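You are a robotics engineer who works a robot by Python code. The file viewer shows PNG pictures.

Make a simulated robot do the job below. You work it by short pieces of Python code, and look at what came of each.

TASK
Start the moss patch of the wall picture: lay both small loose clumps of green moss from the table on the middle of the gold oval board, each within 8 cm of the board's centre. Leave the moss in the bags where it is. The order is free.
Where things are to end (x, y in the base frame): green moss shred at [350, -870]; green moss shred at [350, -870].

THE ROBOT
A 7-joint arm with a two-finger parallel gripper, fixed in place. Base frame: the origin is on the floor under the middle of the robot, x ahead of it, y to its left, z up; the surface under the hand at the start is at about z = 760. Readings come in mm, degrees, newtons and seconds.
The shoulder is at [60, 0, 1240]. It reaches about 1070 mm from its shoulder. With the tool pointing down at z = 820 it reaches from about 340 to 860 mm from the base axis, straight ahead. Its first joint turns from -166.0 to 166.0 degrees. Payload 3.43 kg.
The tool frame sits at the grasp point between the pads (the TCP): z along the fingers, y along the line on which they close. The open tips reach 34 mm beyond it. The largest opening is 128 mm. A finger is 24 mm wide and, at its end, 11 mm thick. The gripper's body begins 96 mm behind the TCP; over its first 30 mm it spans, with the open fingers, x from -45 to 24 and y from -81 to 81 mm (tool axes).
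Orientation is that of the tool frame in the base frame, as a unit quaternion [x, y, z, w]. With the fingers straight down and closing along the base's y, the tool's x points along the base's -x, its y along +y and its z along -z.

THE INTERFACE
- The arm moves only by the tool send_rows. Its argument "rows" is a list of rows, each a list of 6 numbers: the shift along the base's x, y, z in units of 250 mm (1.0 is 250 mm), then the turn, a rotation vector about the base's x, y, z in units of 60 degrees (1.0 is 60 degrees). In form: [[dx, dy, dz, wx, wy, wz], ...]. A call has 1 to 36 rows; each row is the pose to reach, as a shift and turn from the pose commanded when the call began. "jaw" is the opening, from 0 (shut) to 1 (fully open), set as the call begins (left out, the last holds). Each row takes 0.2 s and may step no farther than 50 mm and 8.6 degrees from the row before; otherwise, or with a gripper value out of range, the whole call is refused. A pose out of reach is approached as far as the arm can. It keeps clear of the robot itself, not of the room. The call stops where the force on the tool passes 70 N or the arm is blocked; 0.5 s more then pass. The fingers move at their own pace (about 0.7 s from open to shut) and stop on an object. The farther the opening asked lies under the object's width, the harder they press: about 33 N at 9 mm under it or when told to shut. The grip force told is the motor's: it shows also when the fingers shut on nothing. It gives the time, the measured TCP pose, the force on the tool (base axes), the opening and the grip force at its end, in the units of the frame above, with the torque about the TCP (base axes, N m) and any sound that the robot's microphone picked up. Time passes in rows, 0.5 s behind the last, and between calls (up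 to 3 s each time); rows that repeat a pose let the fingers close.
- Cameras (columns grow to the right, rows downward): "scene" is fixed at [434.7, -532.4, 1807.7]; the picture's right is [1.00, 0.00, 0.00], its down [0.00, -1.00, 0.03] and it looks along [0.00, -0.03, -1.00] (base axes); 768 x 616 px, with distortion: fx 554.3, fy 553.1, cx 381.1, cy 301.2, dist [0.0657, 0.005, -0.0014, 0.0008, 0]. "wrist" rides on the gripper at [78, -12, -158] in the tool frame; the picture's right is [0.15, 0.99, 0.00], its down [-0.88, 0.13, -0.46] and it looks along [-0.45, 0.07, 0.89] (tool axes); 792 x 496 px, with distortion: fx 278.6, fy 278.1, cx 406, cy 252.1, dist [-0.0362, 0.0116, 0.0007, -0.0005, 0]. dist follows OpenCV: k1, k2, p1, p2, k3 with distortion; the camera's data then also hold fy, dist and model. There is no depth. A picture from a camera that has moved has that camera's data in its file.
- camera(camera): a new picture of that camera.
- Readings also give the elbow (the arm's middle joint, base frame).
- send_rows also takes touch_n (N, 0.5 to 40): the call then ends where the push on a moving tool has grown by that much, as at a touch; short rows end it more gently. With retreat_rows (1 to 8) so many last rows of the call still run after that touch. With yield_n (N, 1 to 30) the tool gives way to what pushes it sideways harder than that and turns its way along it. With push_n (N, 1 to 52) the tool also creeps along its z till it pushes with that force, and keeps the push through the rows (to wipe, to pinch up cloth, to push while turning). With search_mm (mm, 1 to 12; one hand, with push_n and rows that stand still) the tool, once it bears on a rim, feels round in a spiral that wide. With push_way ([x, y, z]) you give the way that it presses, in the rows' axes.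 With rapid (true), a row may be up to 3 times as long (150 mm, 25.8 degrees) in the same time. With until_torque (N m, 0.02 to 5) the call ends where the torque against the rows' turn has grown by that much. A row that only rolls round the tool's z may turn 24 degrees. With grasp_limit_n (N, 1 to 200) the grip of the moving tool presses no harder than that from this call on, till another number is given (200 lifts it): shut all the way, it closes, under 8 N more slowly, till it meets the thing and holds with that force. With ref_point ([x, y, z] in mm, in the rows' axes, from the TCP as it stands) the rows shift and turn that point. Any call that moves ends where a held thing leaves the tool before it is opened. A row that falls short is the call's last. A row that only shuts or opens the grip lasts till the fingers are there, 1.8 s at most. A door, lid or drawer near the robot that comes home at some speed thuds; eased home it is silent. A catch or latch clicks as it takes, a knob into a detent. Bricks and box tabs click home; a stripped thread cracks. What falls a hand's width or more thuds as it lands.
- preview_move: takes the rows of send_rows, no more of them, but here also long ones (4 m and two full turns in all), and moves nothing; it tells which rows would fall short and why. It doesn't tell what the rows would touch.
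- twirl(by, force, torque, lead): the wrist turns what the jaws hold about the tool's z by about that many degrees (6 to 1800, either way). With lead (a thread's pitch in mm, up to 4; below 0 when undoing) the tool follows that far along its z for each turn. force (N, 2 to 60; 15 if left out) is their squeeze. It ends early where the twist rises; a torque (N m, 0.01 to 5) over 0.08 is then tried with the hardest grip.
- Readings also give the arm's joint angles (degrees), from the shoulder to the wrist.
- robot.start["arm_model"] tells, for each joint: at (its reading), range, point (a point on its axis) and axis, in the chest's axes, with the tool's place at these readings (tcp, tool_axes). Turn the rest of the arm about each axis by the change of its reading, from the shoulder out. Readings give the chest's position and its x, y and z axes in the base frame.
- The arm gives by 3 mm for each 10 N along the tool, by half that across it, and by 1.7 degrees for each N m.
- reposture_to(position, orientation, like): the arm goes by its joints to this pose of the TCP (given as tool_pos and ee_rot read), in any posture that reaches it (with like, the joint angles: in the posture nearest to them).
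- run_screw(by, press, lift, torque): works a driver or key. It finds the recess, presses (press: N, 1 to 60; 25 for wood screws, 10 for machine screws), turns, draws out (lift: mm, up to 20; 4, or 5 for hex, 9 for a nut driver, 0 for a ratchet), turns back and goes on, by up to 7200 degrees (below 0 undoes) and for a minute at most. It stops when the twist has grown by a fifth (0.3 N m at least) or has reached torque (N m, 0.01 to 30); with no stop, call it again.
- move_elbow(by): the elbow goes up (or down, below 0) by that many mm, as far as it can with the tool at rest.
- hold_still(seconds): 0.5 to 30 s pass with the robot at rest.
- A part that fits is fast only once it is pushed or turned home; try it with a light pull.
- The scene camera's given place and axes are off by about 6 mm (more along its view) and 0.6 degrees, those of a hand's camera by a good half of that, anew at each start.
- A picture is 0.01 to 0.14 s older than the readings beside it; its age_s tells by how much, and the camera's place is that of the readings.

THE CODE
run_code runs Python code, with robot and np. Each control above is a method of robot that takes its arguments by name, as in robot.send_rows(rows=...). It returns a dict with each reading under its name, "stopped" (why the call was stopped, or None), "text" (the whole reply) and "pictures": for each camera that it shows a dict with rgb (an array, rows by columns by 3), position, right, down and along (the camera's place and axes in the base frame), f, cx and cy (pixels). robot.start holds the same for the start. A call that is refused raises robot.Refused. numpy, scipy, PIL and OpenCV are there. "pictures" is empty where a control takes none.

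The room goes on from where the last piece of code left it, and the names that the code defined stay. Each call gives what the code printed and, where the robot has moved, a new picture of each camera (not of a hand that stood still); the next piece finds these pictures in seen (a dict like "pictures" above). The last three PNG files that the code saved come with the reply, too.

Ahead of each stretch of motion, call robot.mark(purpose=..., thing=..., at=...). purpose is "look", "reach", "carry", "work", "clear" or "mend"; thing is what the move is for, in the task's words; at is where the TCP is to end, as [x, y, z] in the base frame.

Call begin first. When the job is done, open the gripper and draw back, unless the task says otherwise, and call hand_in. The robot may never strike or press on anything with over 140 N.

Request:
begin()

```text
The code runs in /workdir/runs/start0.
time_s: 0.0
tool_pos: [676.7, -367.1, 1015.3]
ee_rot: [0.0, 1.0, -0.001, 0.0]
ft_force: [0.6, 0.5, -0.1]
wrist_torque: [0.02, 0.01, -0.02]
finger_gap: 127.8
gripper_force: 0.0
joint angles: [61.9, 82.1, -73.3, 69.7, 76.5, -102.6, 5.1]
elbow: [297.7, -361.7, 1190.5]
chest position: [59.9, 0.9, 1240.1]
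chest axes: [[1.0, 0.0, 0.0001], [0.0, 1.0, 0.0001], [-0.0001, -0.0001, 1.0]]
at 0 s; pictures: scene, wrist
```

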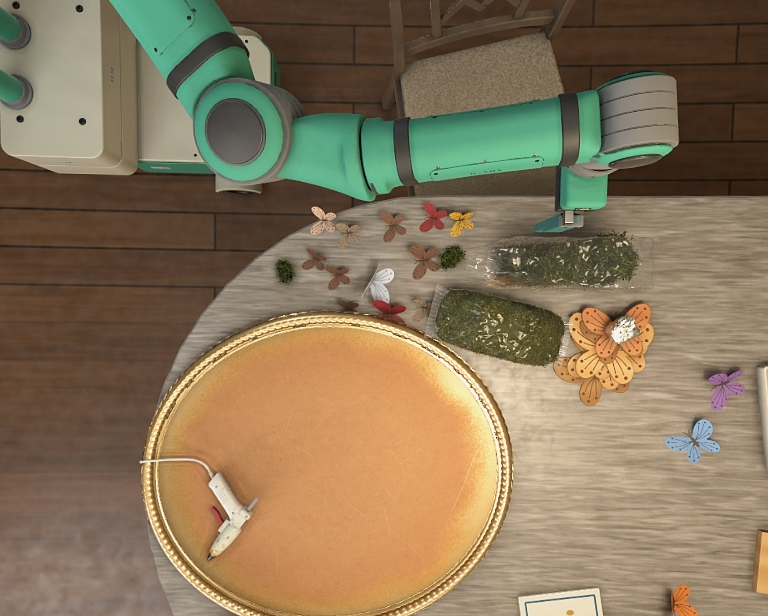

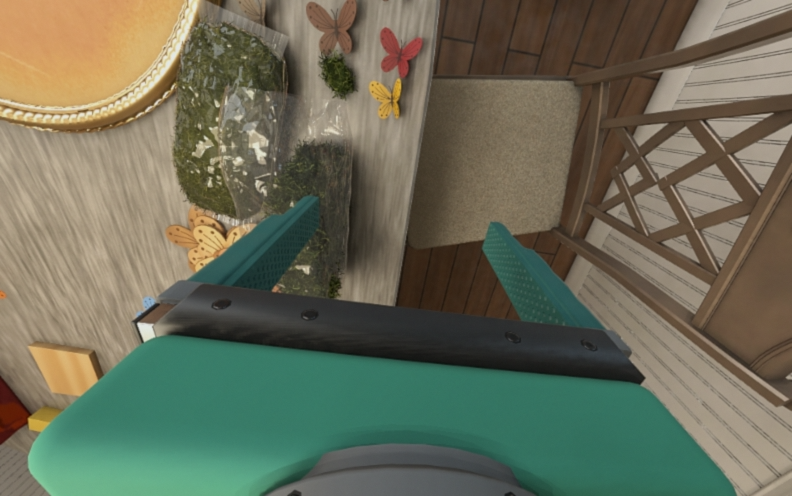

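```python
import cv2
from PIL import Image
print(robot.start.keys())
for k,v in robot.start['pictures'].items():
    print(k,{a:(b if a!='rgb' else b.shape) for a,b in v.items()})
print(robot.start['arm_model'])
S=robot.start['pictures']['scene']; W=robot.start['pictures']['wrist']
Image.fromarray(S['rgb'][190:350,250:530]).resize((1400,800),Image.BICUBIC).save('a.png')
Image.fromarray(W['rgb'][0:160,260:460]).resize((1000,800),Image.BICUBIC).save('b.png')
```

```text
dict_keys(['stopped', 'text', 'time_s', 'tool_pos', 'ee_rot', 'ft_force', 'wrist_torque', 'finger_gap', 'gripper_force', 'joint angles', 'elbow', 'chest position', 'chest axes', 'pictures', 'arm_model'])
scene {'position': array([ 434.7, -532.4, 1807.7]), 'right': array([1.e+00, 0.e+00, 8.e-04]), 'down': array([ 0.    , -0.9996,  0.0289]), 'along': array([ 8.000e-04, -2.890e-02, -9.996e-01]), 'f': 554.3, 'cx': 381.1, 'cy': 301.2, 'fy': 553.1, 'dist': array([ 0.0657,  0.005 , -0.0014,  0.0008,  0.    ]), 'model': 'radial', 'age_s': 0.103, 'rgb': (616, 768, 3)}
wrist {'position': array([ 600.3, -381.4, 1173.8]), 'right': array([-0.1462,  0.9892,  0.0012]), 'down': array([0.8802, 0.1295, 0.4568]), 'along': array([ 0.4517,  0.0678, -0.8895]), 'f': 278.6, 'cx': 406.0, 'cy': 252.1, 'fy': 278.1, 'dist': array([-0.0362,  0.0116,  0.0007, -0.0005,  0.    ]), 'model': 'radial', 'age_s': 0.024, 'rgb': (496, 792, 3)}
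{'at': [61.91, 82.06, -73.32, 69.67, 76.48, -102.59, 5.09], 'range': [[-164.0, 164.0], [-84.0, 124.0], [-147.0, 147.0], [2.0, 147.0], [-164.0, 164.0], [-115.0, 115.0], [-172.0, 172.0]], 'point': [[0.1, 0.1, 100.2], [0.1, 0.1, 0.2], [60.9, -113.8, -17.9], [237.8, -362.8, -48.4], [363.2, -391.2, -30.7], [617.9, -368.5, 26.6], [618.0, -368.5, -43.4]], 'axis': [[-0.0001, -0.0001, -1.0], [-0.8822, -0.4708, 0.0001], [0.4663, -0.8738, -0.1382], [-0.1908, -0.2518, 0.9488], [0.972, 0.0866, 0.2185], [0.0887, -0.9961, -0.0001], [0.0005, 0.0002, -1.0]], 'slides': [False, False, False, False, False, False, False], 'tcp': [618.0, -368.4, -224.4], 'tool_axes': [[-1.0, -0.0001, -0.0005], [-0.0001, 1.0, 0.0002], [0.0005, 0.0002, -1.0]]}
at 0 s; pictures: a.png, b.png
```

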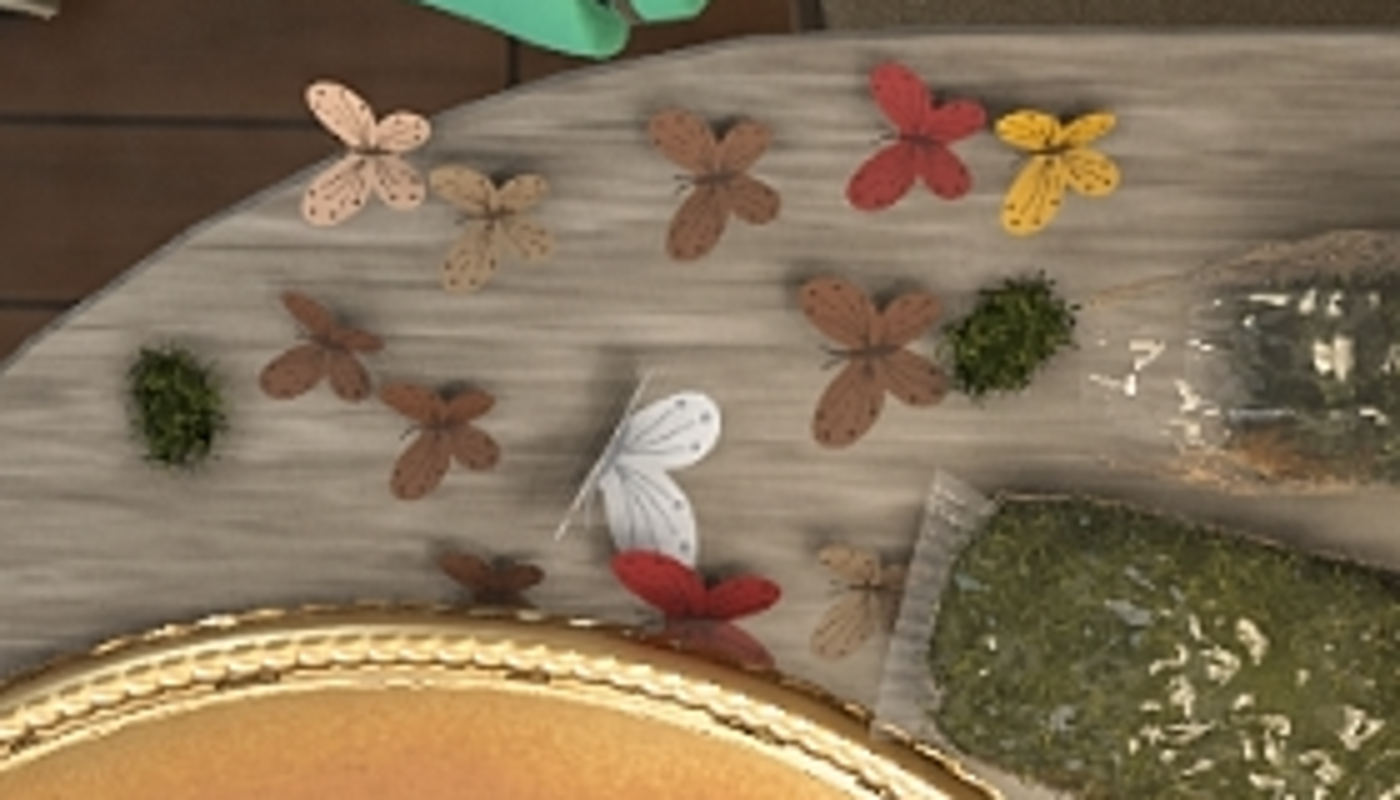

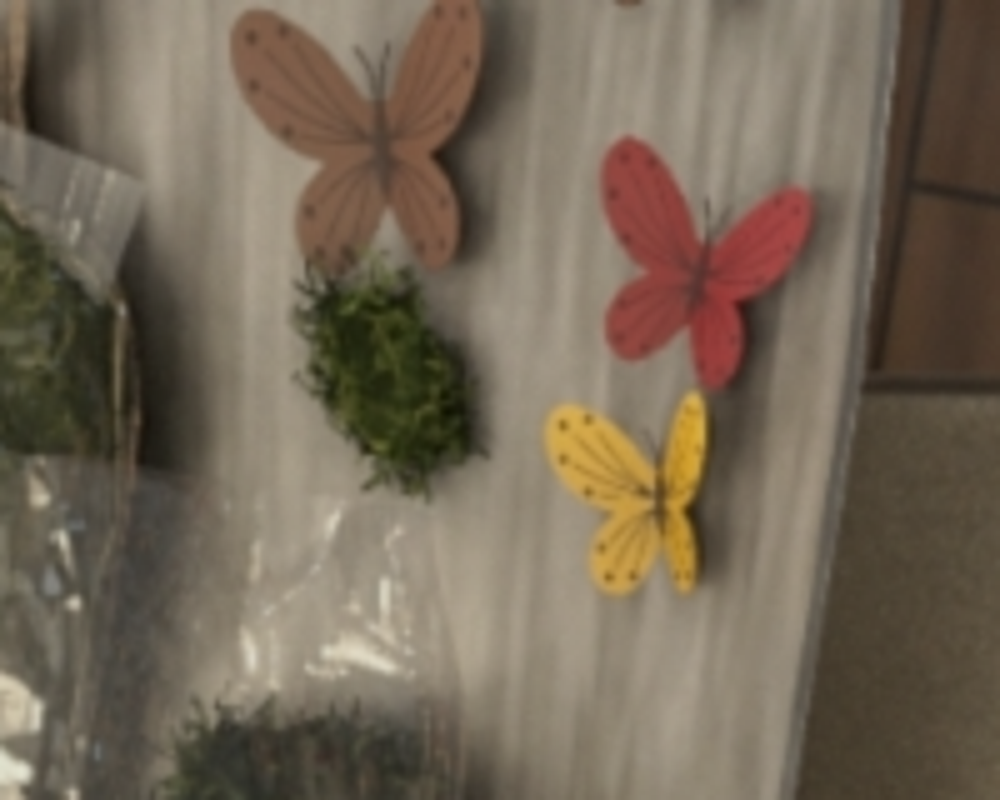

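```python
from scipy.spatial.transform import Rotation as Rot
def ray(P,u,v):
    K=np.array([[P['f'],0,P['cx']],[0,P['fy'],P['cy']],[0,0,1]])
    x,y=cv2.undistortPoints(np.array([[[u,v]]],float),K,np.array(P['dist'])).ravel()
    d=x*P['right']+y*P['down']+P['along']
    return np.array(P['position']),d/np.linalg.norm(d)
def onz(P,u,v,z):
    o,d=ray(P,u,v); return o+d*(z-o[2])/d[2]
def tri(*obs):
    A=np.zeros((3,3));b=np.zeros(3);rs=[ray(*o) for o in obs]
    for o,d in rs:
        M=np.eye(3)-np.outer(d,d);A+=M;b+=M@o
    p=np.linalg.solve(A,b)
    return p.round(1),[round(float(np.linalg.norm(np.cross(p-o,d))),1) for o,d in rs]
def proj(P,p):
    K=np.array([[P['f'],0,P['cx']],[0,P['fy'],P['cy']],[0,0,1]])
    R=np.array([P['right'],P['down'],P['along']])
    q=(np.atleast_2d(p)-P['position'])@R.T
    return cv2.projectPoints(q.astype(float),np.zeros(3),np.zeros(3),K,np.array(P['dist']))[0].reshape(-1,2)
sa=lambda x,y:(250+x/5-0.5,190+y/5-0.5)
wb=lambda x,y:(260+x/5-0.5,y/5-0.5)
for n,a,b in [('moss',(1010,335),(388,378)),('brown',(875,351),(381,145)),('red',(918,140),(700,278)),('yellow',(1052,151),(658,497))]:
    print(n,tri((S,*sa(*a)),(W,*wb(*b))),onz(S,*sa(*a),765).round(),onz(W,*wb(*b),765).round())
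print('moss2',onz(S,*sa(175,405),770))
for u,v in [(328,470),(143,470),(513,470),(330,312)]:
    print(onz(S,u,v,780))
print(proj(S,[350,-870,775]))
def ortho(P,c,z,half=100,sc=4):
    n=half*2*sc
    xs=c[0]+(np.arange(n)-n/2)/sc; ys=c[1]-(np.arange(n)-n/2)/sc
    X,Y=np.meshgrid(xs,ys)
    uv=proj(P,np.c_[X.ravel(),Y.ravel(),np.full(X.size,z)]).astype(np.float32).reshape(n,n,2)
    im=cv2.remap(P['rgb'],uv[...,0],uv[...,1],cv2.INTER_CUBIC)
    im=np.ascontiguousarray(im)
    for x in range(int(np.ceil(xs[0]/20))*20,int(xs[-1]),20):
        u=int((x-c[0])*sc+n/2); cv2.line(im,(u,0),(u,8),(0,255,255),1); cv2.putText(im,str(x),(u-14,22),0,0.4,(0,255,255),1)
        for y in range(int(np.ceil(ys[-1]/20))*20,int(ys[0]),20):
            v=int(-(y-c[1])*sc+n/2); cv2.circle(im,(u,v),1,(0,255,255),-1)
    for y in range(int(np.ceil(ys[-1]/20))*20,int(ys[0]),20):
        v=int(-(y-c[1])*sc+n/2); cv2.putText(im,str(y),(2,v+4),0,0.4,(0,255,255),1)
    return im
Image.fromarray(np.hstack([ortho(S,(570,-480),768),ortho(W,(570,-480),768)])).save('a.png')
```

```text
moss (array([ 570.6, -477.5,  741.8]), [0.3, 0.3]) [ 567. -479.  765.] [ 572. -473.  765.]
brown (array([ 519.2, -483.1,  735.4]), [0.1, 0.1]) [ 517. -485.  765.] [ 525. -476.  765.]
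red (array([ 535.5, -400.3,  728.2]), [1.2, 1.2]) [ 533. -406.  765.] [ 540. -398.  765.]
yellow (array([ 588.5, -404.6,  721.7]), [0.5, 0.5]) [ 583. -410.  765.] [ 589. -402.  765.]
moss2 [ 255.27254743 -505.01862501  770.        ]
[ 336.65546312 -877.12135128  780.        ]
[  -2.79659125 -873.88985162  780.        ]
[ 679.98714629 -876.14625074  780.        ]
[ 340.72531242 -582.20916721  780.        ]
[[335.40518112 465.27574295]]
at 0 s; pictures: a.png
```

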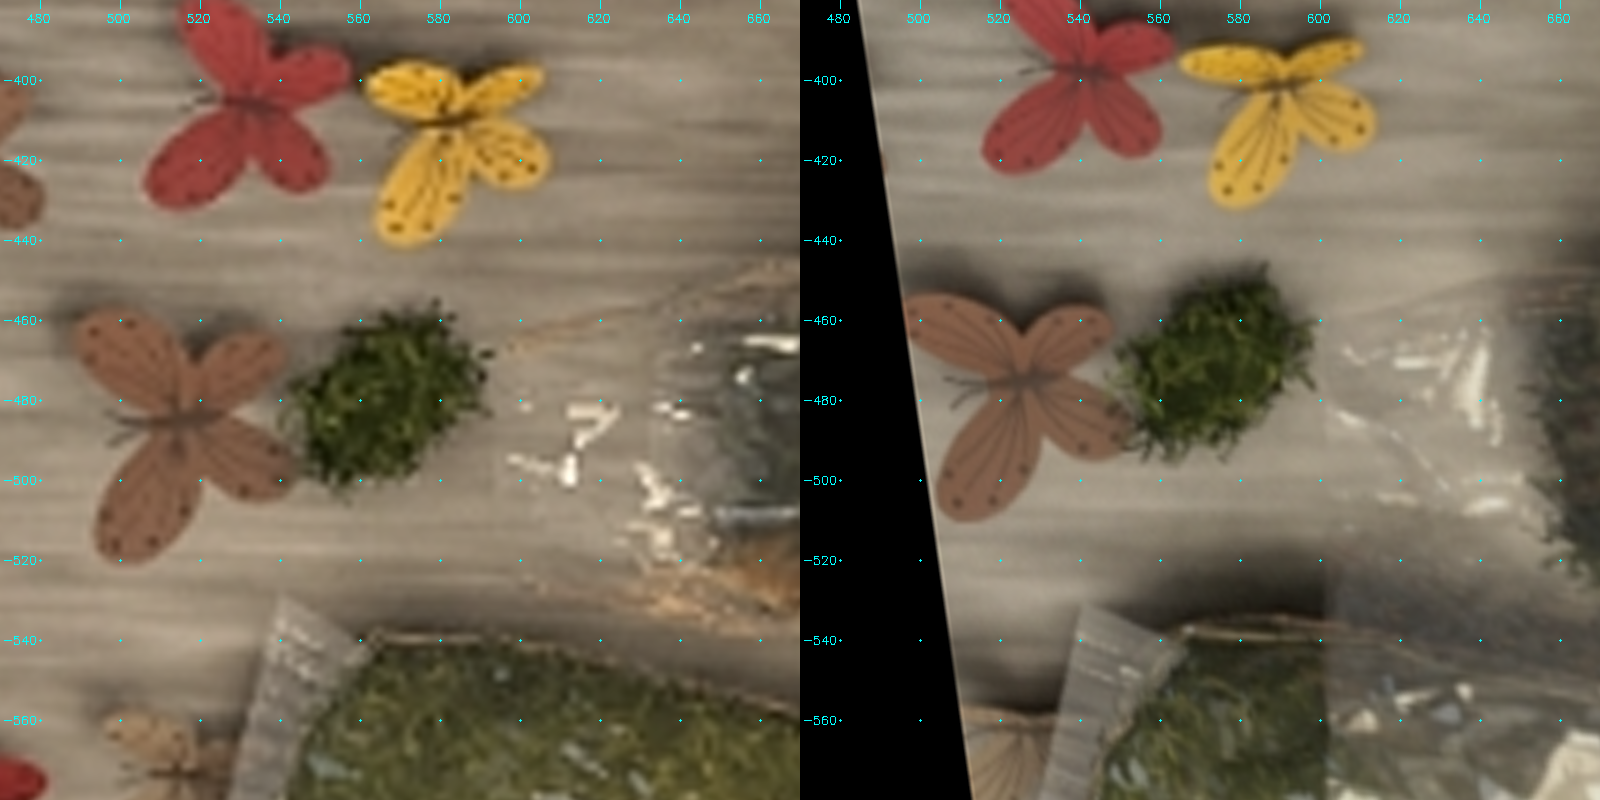

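```python
Image.fromarray(S['rgb'][205:375,420:670]).resize((1500,1020),Image.BICUBIC).save('a.png')
Image.fromarray(W['rgb'][0:310,150:440]).resize((1160,1240),Image.BICUBIC).save('b.png')
```

```text
at 0 s; pictures: a.png, b.png
```

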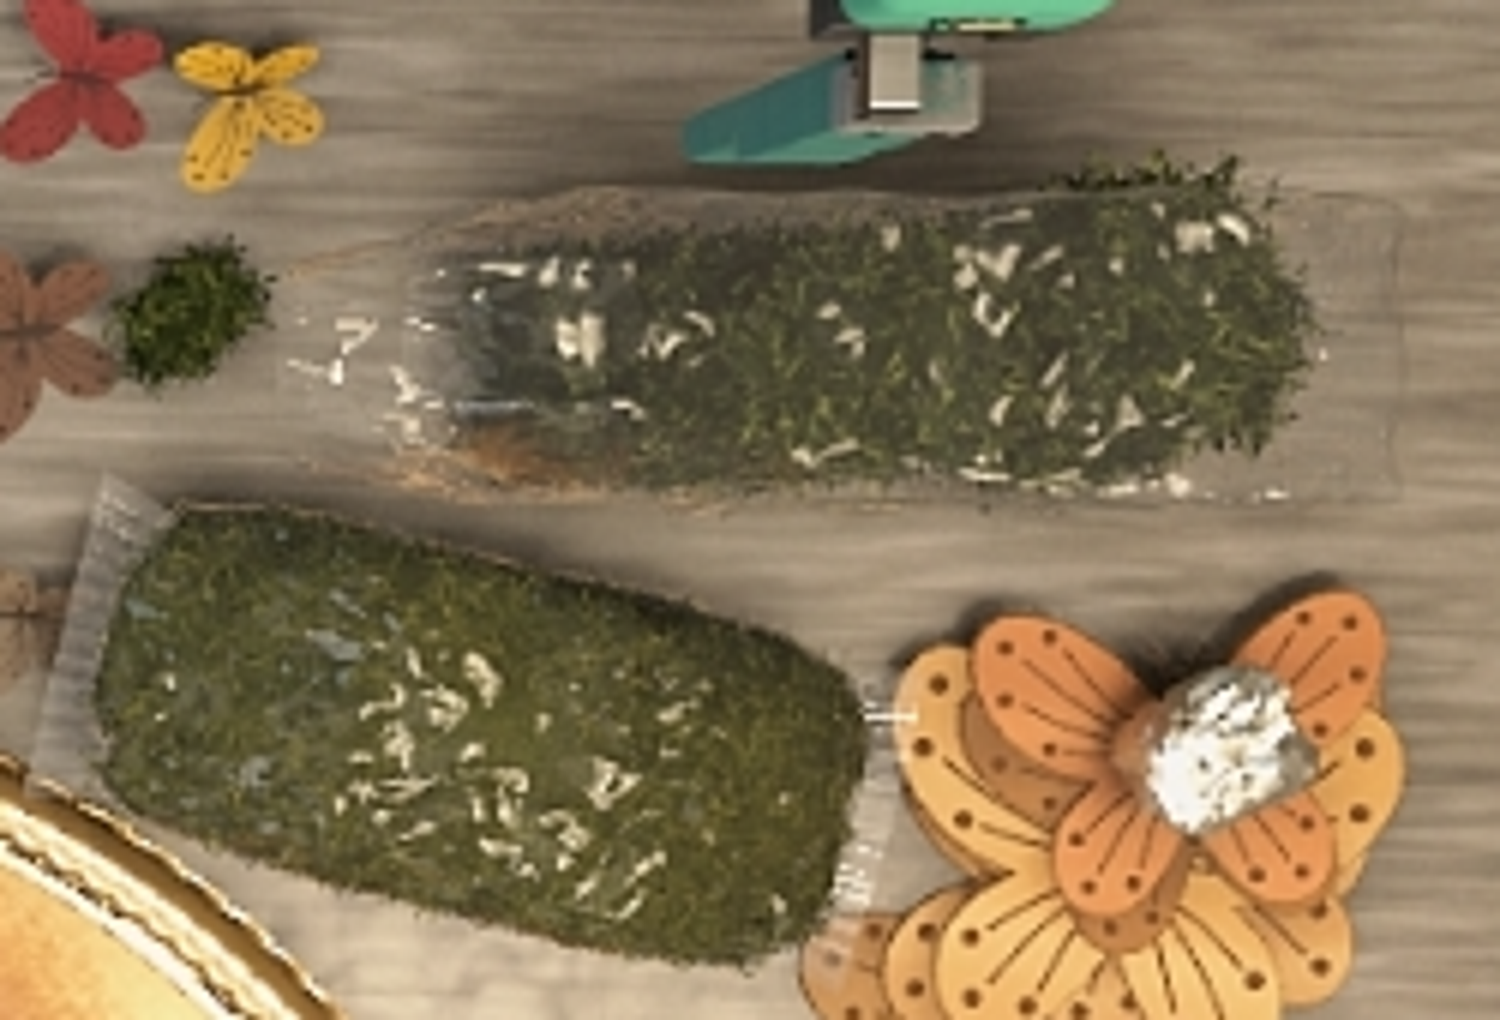

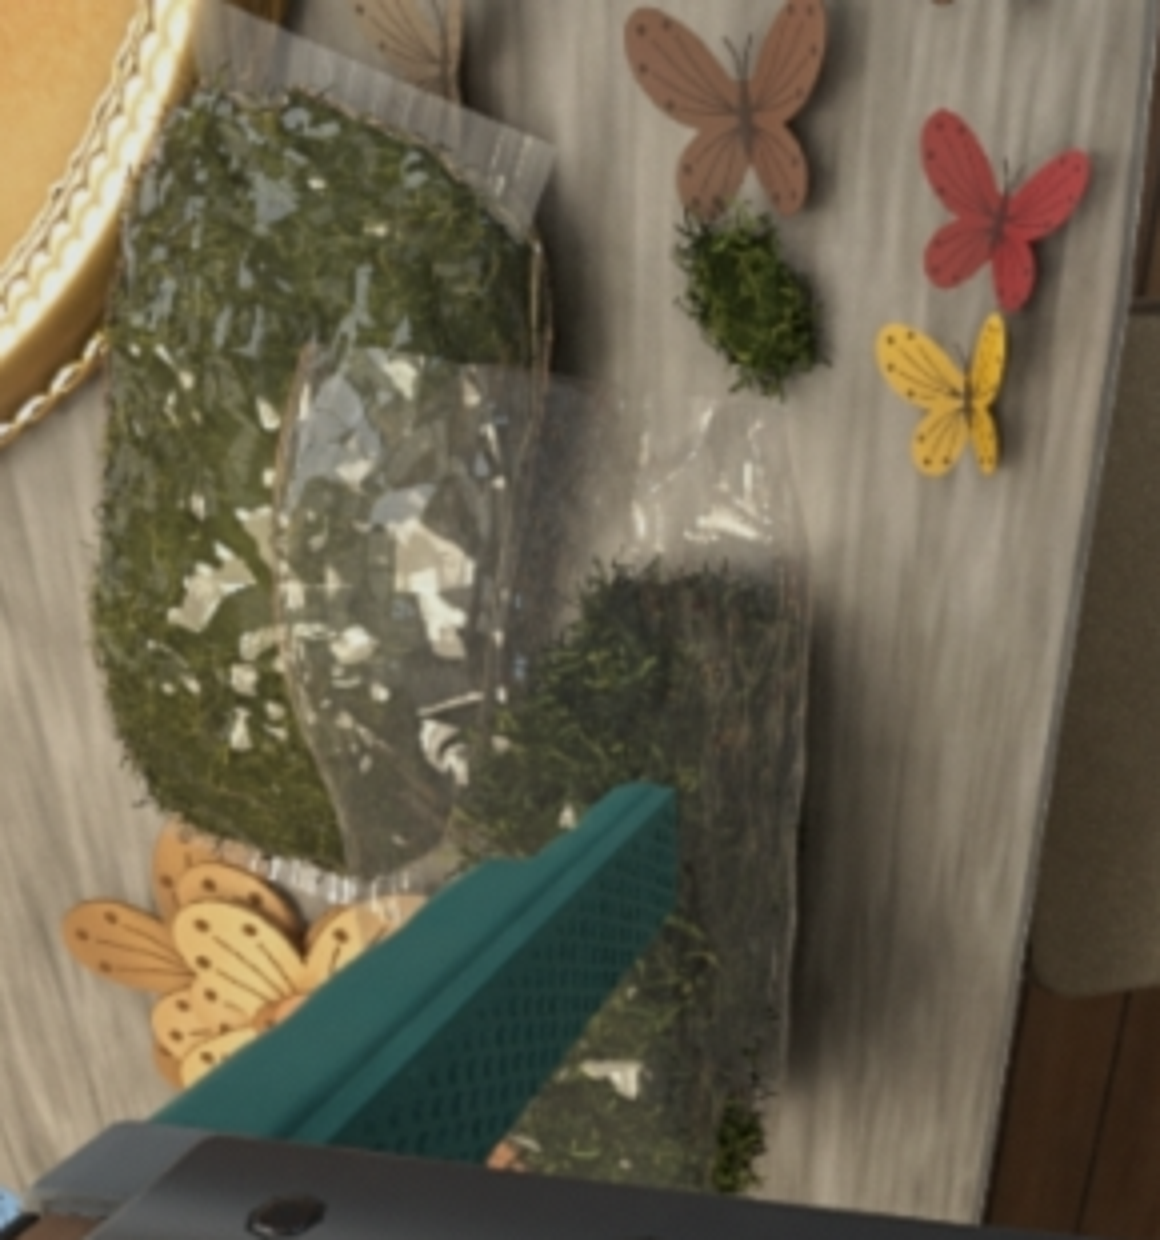

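```python
s6=lambda x,y:(420+x/6-0.5,205+y/6-0.5)
w4=lambda x,y:(150+x/4-0.5,y/4-0.5)
for z in (760,800,850,880,900,920,940,960):
    print(z,'W topfar',onz(W,*w4(310,345),z).round(),'W topnear',onz(W,*w4(470,365),z).round(),'W bot',onz(W,*w4(785,405),z).round(),'| S',onz(S,*s6(403,255),z).round(),onz(S,*s6(403,440),z).round(),onz(S,*s6(275,280),z).round())
def enh(im,lo,hi): return np.clip((im.astype(float)-lo)/(hi-lo)*255,0,255).astype(np.uint8)
Image.fromarray(enh(S['rgb'][225:300,435:545],60,190)).resize((1320,900),Image.BICUBIC).save('a.png')
Image.fromarray(enh(W['rgb'][60:240,200:380],30,190)).resize((1080,1080),Image.BICUBIC).save('b.png')
```

```text
760 W topfar [ 603. -615.  760.] W topnear [ 602. -564.  760.] W bot [ 600. -461.  760.] | S [ 634. -461.  760.] [ 634. -519.  760.] [ 594. -468.  760.]
800 W topfar [ 603. -593.  800.] W topnear [ 602. -546.  800.] W bot [ 600. -453.  800.] | S [ 626. -463.  800.] [ 627. -519.  800.] [ 588. -471.  800.]
850 W topfar [ 603. -564.  850.] W topnear [ 602. -524.  850.] W bot [ 600. -444.  850.] | S [ 617. -467.  850.] [ 617. -520.  850.] [ 580. -474.  850.]
880 W topfar [ 603. -547.  880.] W topnear [ 602. -511.  880.] W bot [ 600. -438.  880.] | S [ 611. -469.  880.] [ 611. -520.  880.] [ 576. -476.  880.]
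900 W topfar [ 602. -536.  900.] W topnear [ 602. -502.  900.] W bot [ 600. -434.  900.] | S [ 607. -470.  900.] [ 608. -520.  900.] [ 573. -477.  900.]
920 W topfar [ 602. -525.  920.] W topnear [ 602. -493.  920.] W bot [ 600. -430.  920.] | S [ 603. -472.  920.] [ 604. -521.  920.] [ 570. -478.  920.]
940 W topfar [ 602. -513.  940.] W topnear [ 601. -484.  940.] W bot [ 600. -426.  940.] | S [ 600. -473.  940.] [ 600. -521.  940.] [ 567. -479.  940.]
960 W topfar [ 602. -502.  960.] W topnear [ 601. -476.  960.] W bot [ 600. -423.  960.] | S [ 596. -474.  960.] [ 596. -521.  960.] [ 564. -481.  960.]
at 0 s; pictures: a.png, b.png
```

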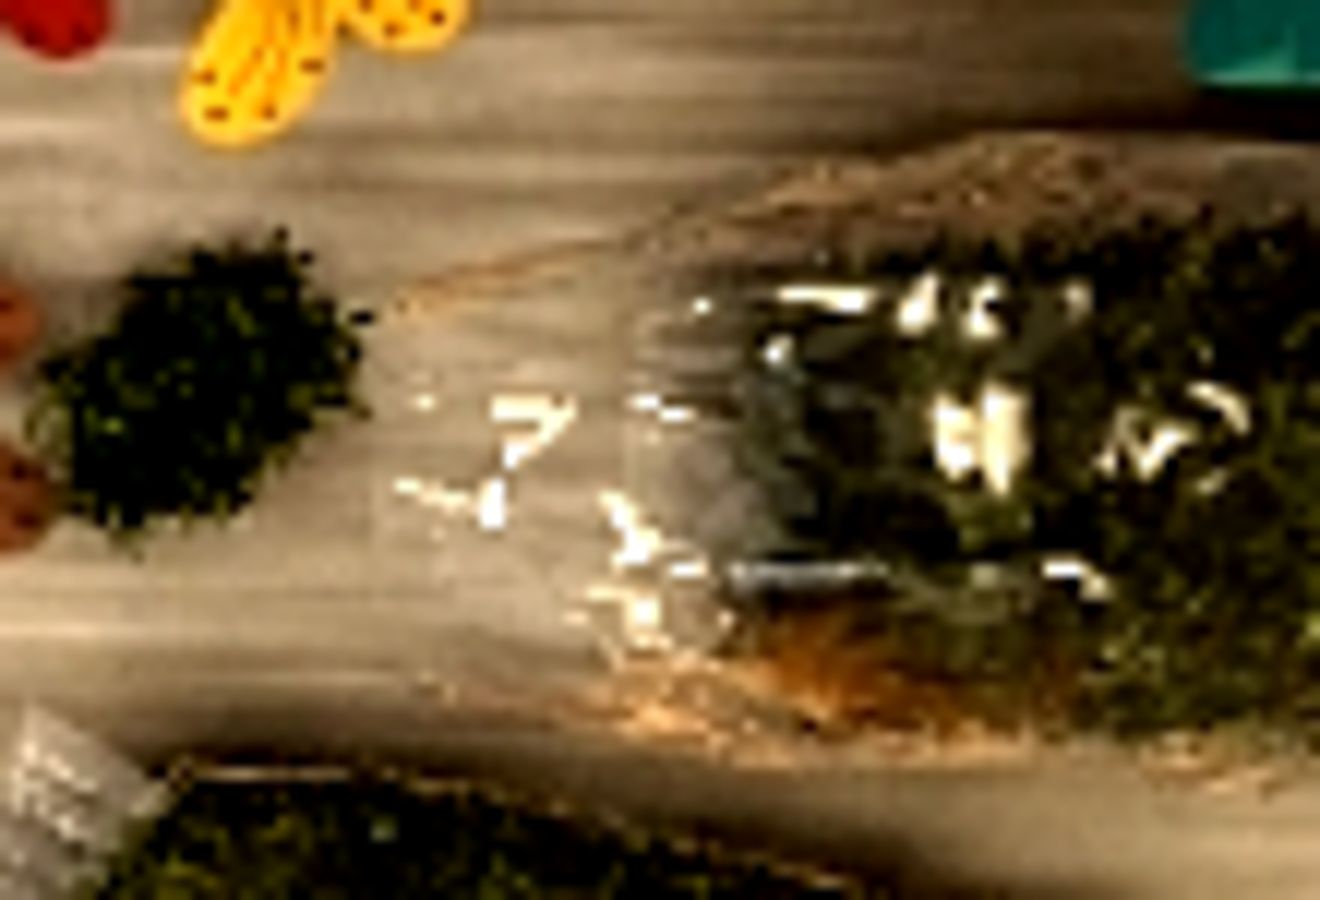

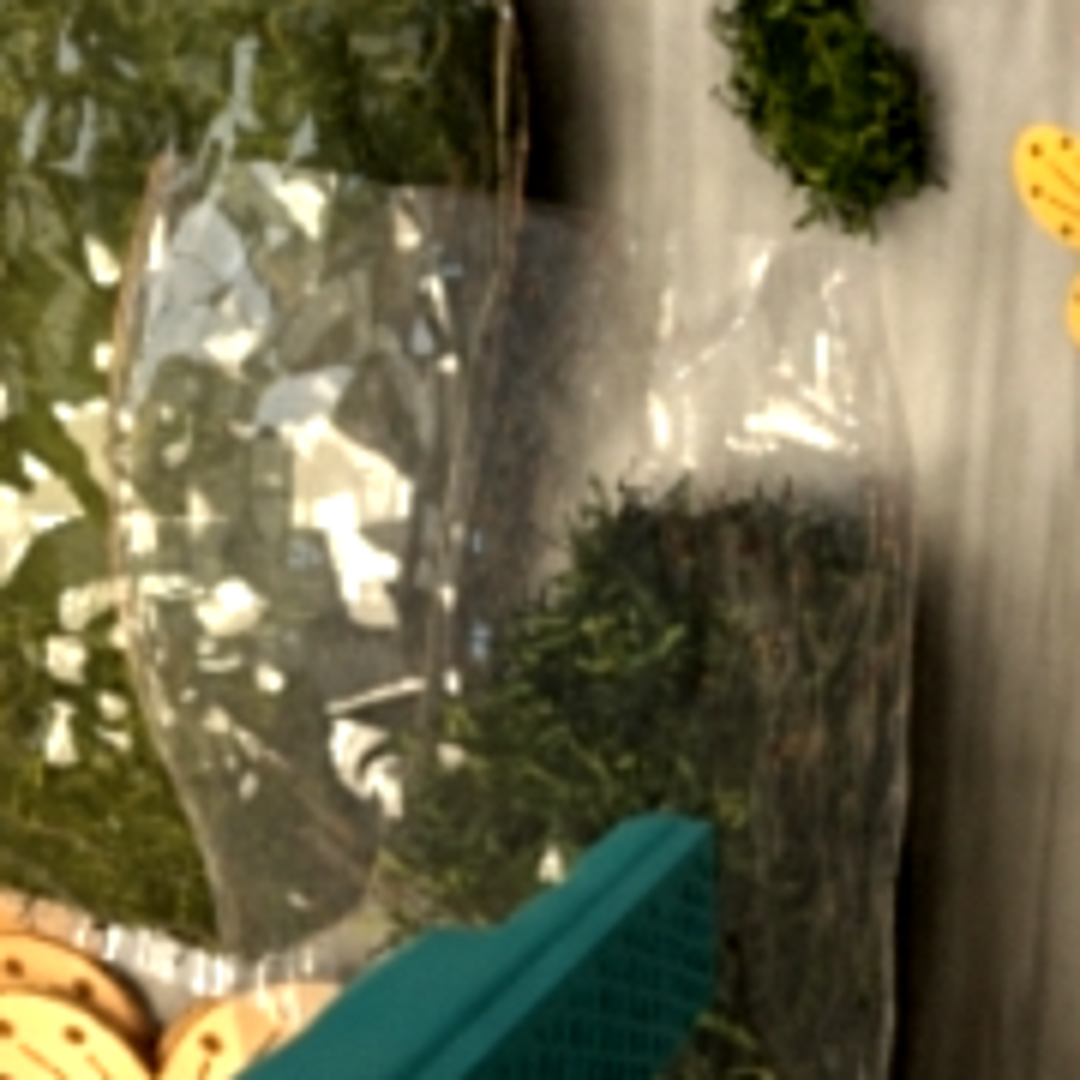

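```python
def ori(psi,tilt):
    # fingers point down and outward along heading psi by tilt; closing axis stays level
    R0=Rot.from_quat([0,1,0,0])
    return Rot.from_euler('z',psi,degrees=True)*Rot.from_euler('y',-tilt,degrees=True)*R0
def tcp_from_tip(tip,R): return np.array(tip,float)-34*R.apply([0,0,1])
cur={'p':np.array(robot.start['tool_pos'],float),'R':Rot.from_quat(robot.start['ee_rot'])}
def torows(poses):
    return [list(map(float,np.r_[(np.array(p)-cur['p'])/250,(R*cur['R'].inv()).as_rotvec(degrees=True)/60])) for p,R in poses]
print(ori(15,22).apply([0,0,1]))
R1=ori(15,22)
g1=tcp_from_tip([575,-472,767],R1); pre1=g1-110*R1.apply([0,0,1])
print(g1,pre1)
for psi,t in [(-70,15),(-70,22),(-70,28),(-45,28)]:
    Rb=ori(psi,t); b=tcp_from_tip([350,-870,780],Rb)
    r=robot.preview_move(rows=torows([(pre1,R1),(g1,R1),(pre1,R1),(b+[0,0,80],Rb),(b,Rb)]))
    print(psi,t,r['text'])
```

```text
[ 0.36184218  0.09695532 -0.92718385]
[ 562.69736577 -475.29648091  798.52425106] [ 522.89472561 -485.96156619  900.51447506]
-70 15 would fall short: row 4, 5 (row 4: the arm is stretched; short by 38.0 mm and 7.0 degrees; no clear posture reaches the last pose from here)
-70 22 would fall short: row 5 (row 5: the arm is stretched; short by 49.0 mm and 0.0 degrees; no clear posture reaches the last pose from here; it does with the tool turned by [-28.0, -10.0, 0.0] degrees about the base axes)
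-70 28 every row is in reach
-45 28 would fall short: row 5 (row 5: the arm is stretched; short by 10.0 mm and 0.0 degrees; no clear posture reaches the last pose from here; it does with the tool turned by [-28.0, -2.0, -10.0] degrees about the base axes)
at 0 s; pictures: scene, wrist
```

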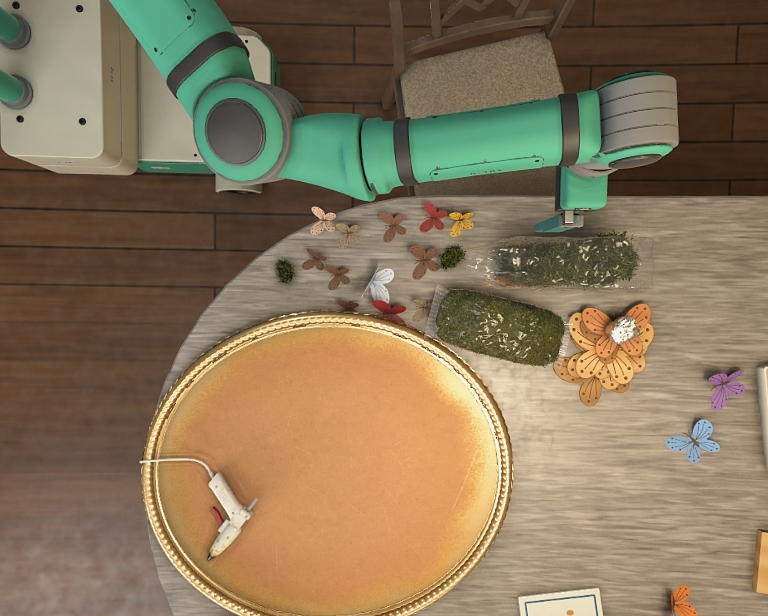

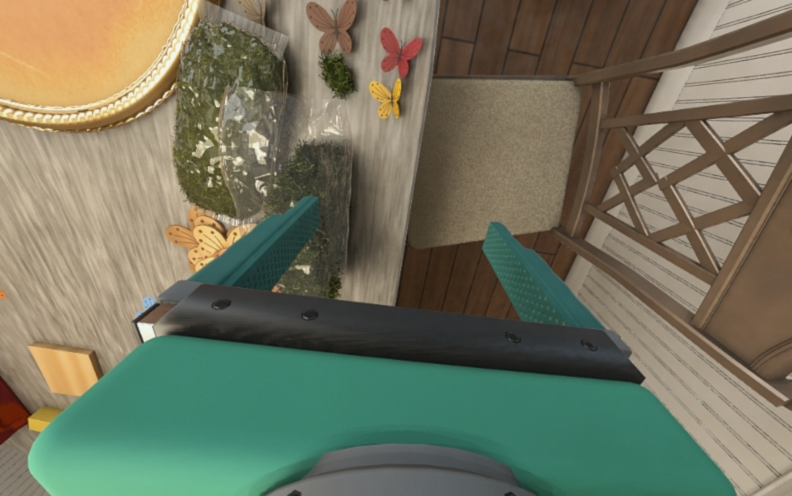

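```python
from scipy.spatial.transform import Slerp
from math import comb
def bez(P,t):
    n=len(P)-1
    return sum(comb(n,i)*(1-t)**(n-i)*t**i*np.array(p,float) for i,p in enumerate(P))
def path(ctrl,R1,n,rwin=(0,1),p0=None,R0=None):
    p0=cur['p'] if p0 is None else p0; R0=cur['R'] if R0 is None else R0
    P=[p0]+list(ctrl)
    ts=np.linspace(0,1,400); pts=np.array([bez(P,t) for t in ts])
    L=np.r_[0,np.cumsum(np.linalg.norm(np.diff(pts,axis=0),axis=1))]; L/=L[-1]
    sl=Slerp([0,1],Rot.concatenate([R0,R1])); out=[]
    ease=lambda u:0.5-0.5*np.cos(np.pi*np.clip(u,0,1))
    for i in range(1,n+1):
        u=i/n; s=ease(u)
        out.append((bez(P,np.interp(s,L,ts)),sl(float(ease((u-rwin[0])/(rwin[1]-rwin[0]))))))
    return out
def steps(ps):
    a=[(cur['p'],cur['R'])]+ps
    return max(np.linalg.norm(a[i+1][0]-a[i][0]) for i in range(len(ps))),max((a[i+1][1]*a[i][1].inv()).magnitude()*57.3 for i in range(len(ps)))
def handpts(gap):
    h=gap/2
    pts=[[x,s*y,z] for x in(-12,12) for s in(-1,1) for y in(h,h+14) for z in range(-96,35,13)]
    pts+=[[x,y,z] for x in(-45,24) for y in range(-81,82,18) for z in(-96,-126)]
    pts+=[[x,y,z] for x in(-60,100) for y in range(-81,82,18) for z in(-140,-180)]
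    return np.array(pts,float)
def clear(ps,gap,lo=(597,-540,760),hi=(950,-445,950)):
    o=[]
    for p,R in ps:
        q=R.apply(handpts(gap))+p
        o.append(np.linalg.norm(np.maximum(0,np.maximum(np.array(lo)-q,q-np.array(hi))),axis=1).min())
    return np.round(o)
def go(ps,**k):
    r=robot.send_rows(rows=torows(ps),**k)
    if r['stopped']:
        cur['p']=np.array(r['tool_pos'],float);cur['R']=Rot.from_quat(r['ee_rot'])
    else:
        cur['p'],cur['R']=np.array(ps[-1][0],float),ps[-1][1]
    print(r['text']); return r
R1=ori(15,24)
g1=tcp_from_tip([576,-472,767],R1); pre1=g1-85*R1.apply([0,0,1])
ps=path([[560,-400,1015],[505,-488,960],pre1],R1,11)
print(pre1,steps(ps),clear(ps,100),clear([(g1,R1)],54))
if clear(ps,100).min()>15:
    robot.mark(purpose='reach',thing='green moss clump beside the bags',at=list(map(float,g1)))
    r=go(ps,jaw=54/128)
```

```text
[ 529.24758606 -484.52727156  875.71190946] (np.float64(39.0604893756849), 4.021614913094662) [34. 31. 27. 20. 12. 19. 33. 37. 34. 29. 27.] [0.]
at 0 s; pictures: none, as the robot has not moved
```

```python
ps=path([[555,-385,1025],[490,-485,975],pre1],R1,11)
print(pre1,steps(ps),clear(ps,100),clear(ps,54))
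if clear(ps,100).min()>20:
    robot.mark(purpose='reach',thing='green moss clump beside the bags',at=list(map(float,g1)))
    r=go(ps,jaw=54/128)
```

```text
[ 529.24758606 -484.52727156  875.71190946] (np.float64(41.1490893515687), 4.021614913094662) [34. 33. 31. 26. 20. 30. 43. 43. 36. 30. 27.] [48. 45. 39. 28. 22. 34. 47. 48. 42. 36. 33.]
at 0 s; pictures: none, as the robot has not moved
```

```python
robot.mark(purpose='reach',thing='green moss clump beside the bags',at=list(map(float,g1)))
r=go(ps,jaw=54/128)
```

```text
time_s: 2.6
tool_pos: [532.0, -486.6, 875.0]
ee_rot: [-0.128, 0.97, 0.03, 0.205]
ft_force: [1.4, -0.1, 0.2]
wrist_torque: [0.01, 0.0, -0.03]
finger_gap: 54.1
gripper_force: 0.0
joint angles: [94.0, 61.2, -74.1, 87.6, 71.2, -81.8, -28.4]
elbow: [74.5, -388.0, 1041.2]
joints allow a turn about the tool's z of: [210.0, -140.0]
chest position: [59.9, 0.9, 1240.1]
chest axes: [[1.0, 0.0, 0.0001], [0.0, 1.0, 0.0001], [-0.0001, -0.0001, 1.0]]
at 3 s; pictures: scene, wrist
```

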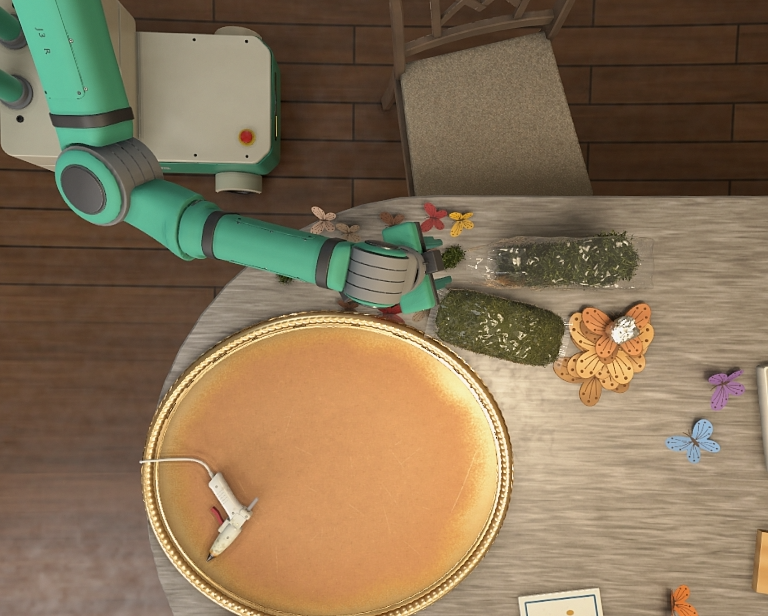

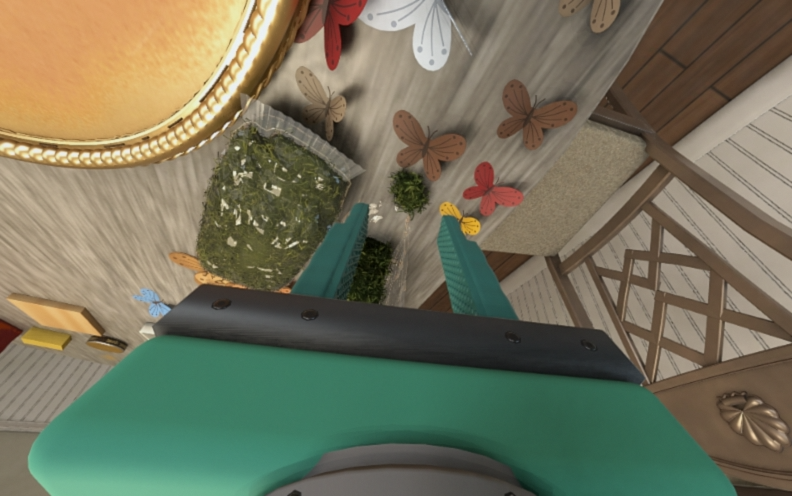

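```python
W2=seen['wrist'];S2=seen['scene']
print(W2['position'],W2['age_s'], cur['R'].as_quat())
Image.fromarray(W2['rgb'][95:265,330:540]).resize((1260,1020),Image.BICUBIC).save('a.png')
Image.fromarray(np.hstack([ortho(W,(560,-470),768,80,5),ortho(W2,(560,-470),768,80,5)])).save('b.png')
```

```text
[ 404.2 -532.8  987.5] 0.046 [-0.12767388  0.96977941  0.02713792  0.20613298]
at 3 s; pictures: a.png, b.png
```

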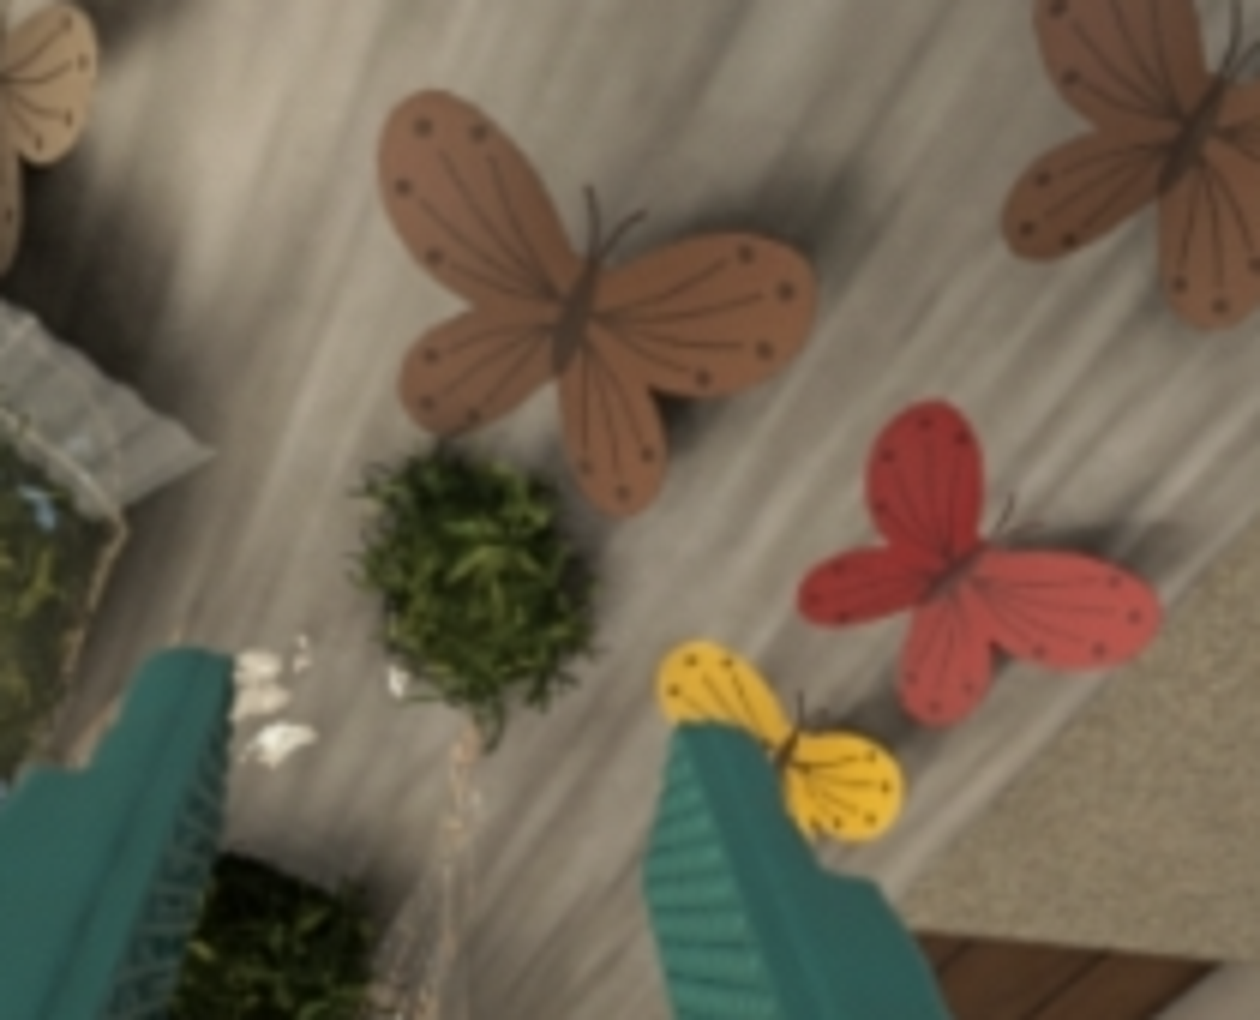

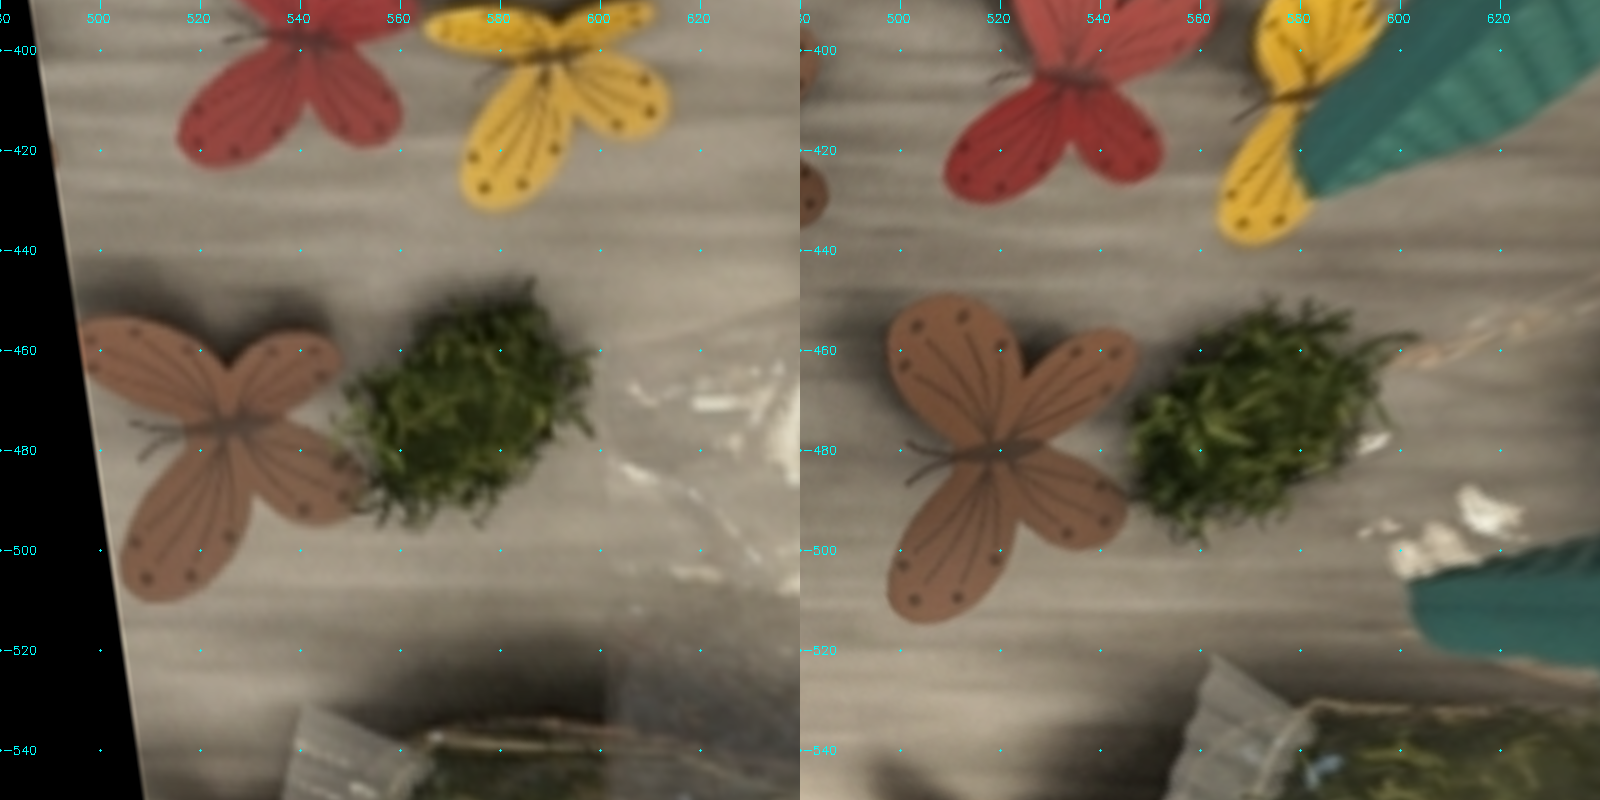

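```python
def o2p(P,u,v,c=(560,-470),z=768,sc=5,n=800): return proj(P,[c[0]+(u-n/2)/sc,c[1]-(v-n/2)/sc,z])[0]
F={'b1':((146,579),(914,600)),'b2':((191,576),(957,598)),'b3':((135,542),(903,565)),'b4':((229,536),(996,560)),'bh1':((303,509),(1067,533)),'bh2':((343,496),(1105,521)),'bu1':((314,350),(1115,353)),'bu2':((274,352),(1076,352)),'bf':((135,331),(963,316)),'y1':((484,188),(1243,223)),'y2':((522,184),(1279,219)),'y3':((473,157),(1231,194)),'r1':((235,152),(1000,187)),'r2':((198,150),(965,183)),'bag':((302,703),(1213,654)),'moss':((468,408),(1250,415))}
for k,(a,b) in F.items():
    print(k,tri((W,*o2p(W,*a)),(W2,*o2p(W2,b[0]-800,b[1]))))
Rm=Rot.from_quat(r['ee_rot']);pm=np.array(r['tool_pos'])
im=cv2.resize(W2['rgb'][170:300,300:520],None,fx=6,fy=6,interpolation=cv2.INTER_CUBIC)
for s in(-1,1):
    for x in(-12,12):
        for y in(27,38):
            for z in(34,0):
                u,v=proj(W2,Rm.apply([x,s*y,z])+pm)[0]
                cv2.circle(im,(int((u+.5-300)*6),int((v+.5-170)*6)),4,(255,0,0) if z==34 else (255,255,0),-1)
Image.fromarray(im).save('a.png')
Image.fromarray(S2['rgb'][205:325,380:520]).resize((1120,960),Image.BICUBIC).save('b.png')
```

```text
b1 (array([ 507. , -508.9,  758.4]), [0.1, 0.1])
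b2 (array([ 516.2, -508.4,  758. ]), [0.2, 0.2])
b3 (array([ 504.8, -501.5,  758.1]), [0.3, 0.3])
b4 (array([ 524.1, -500.3,  758.2]), [0.4, 0.4])
bh1 (array([ 539.2, -494.8,  758. ]), [0.2, 0.2])
bh2 (array([ 547.3, -492.2,  757.6]), [0.2, 0.2])
bu1 (array([ 542.9, -460.3,  767.9]), [0.3, 0.3])
bu2 (array([ 534.9, -460.4,  768.4]), [0.1, 0.1])
bf (array([ 508.8, -455.3,  775. ]), [0.5, 0.5])
y1 (array([ 576.4, -429.3,  757.1]), [0.5, 0.5])
y2 (array([ 584.2, -428.4,  756.9]), [0.5, 0.5])
y3 (array([ 574.2, -423. ,  756.7]), [0.6, 0.6])
r1 (array([ 525.3, -421.8,  757.3]), [0.5, 0.5])
r2 (array([ 517.8, -421.3,  757.8]), [0.4, 0.4])
bag (array([ 544.2, -521.8,  793.1]), [0.4, 0.4])
moss (array([ 573.1, -472.2,  764.1]), [0.3, 0.3])
at 3 s; pictures: a.png, b.png
```

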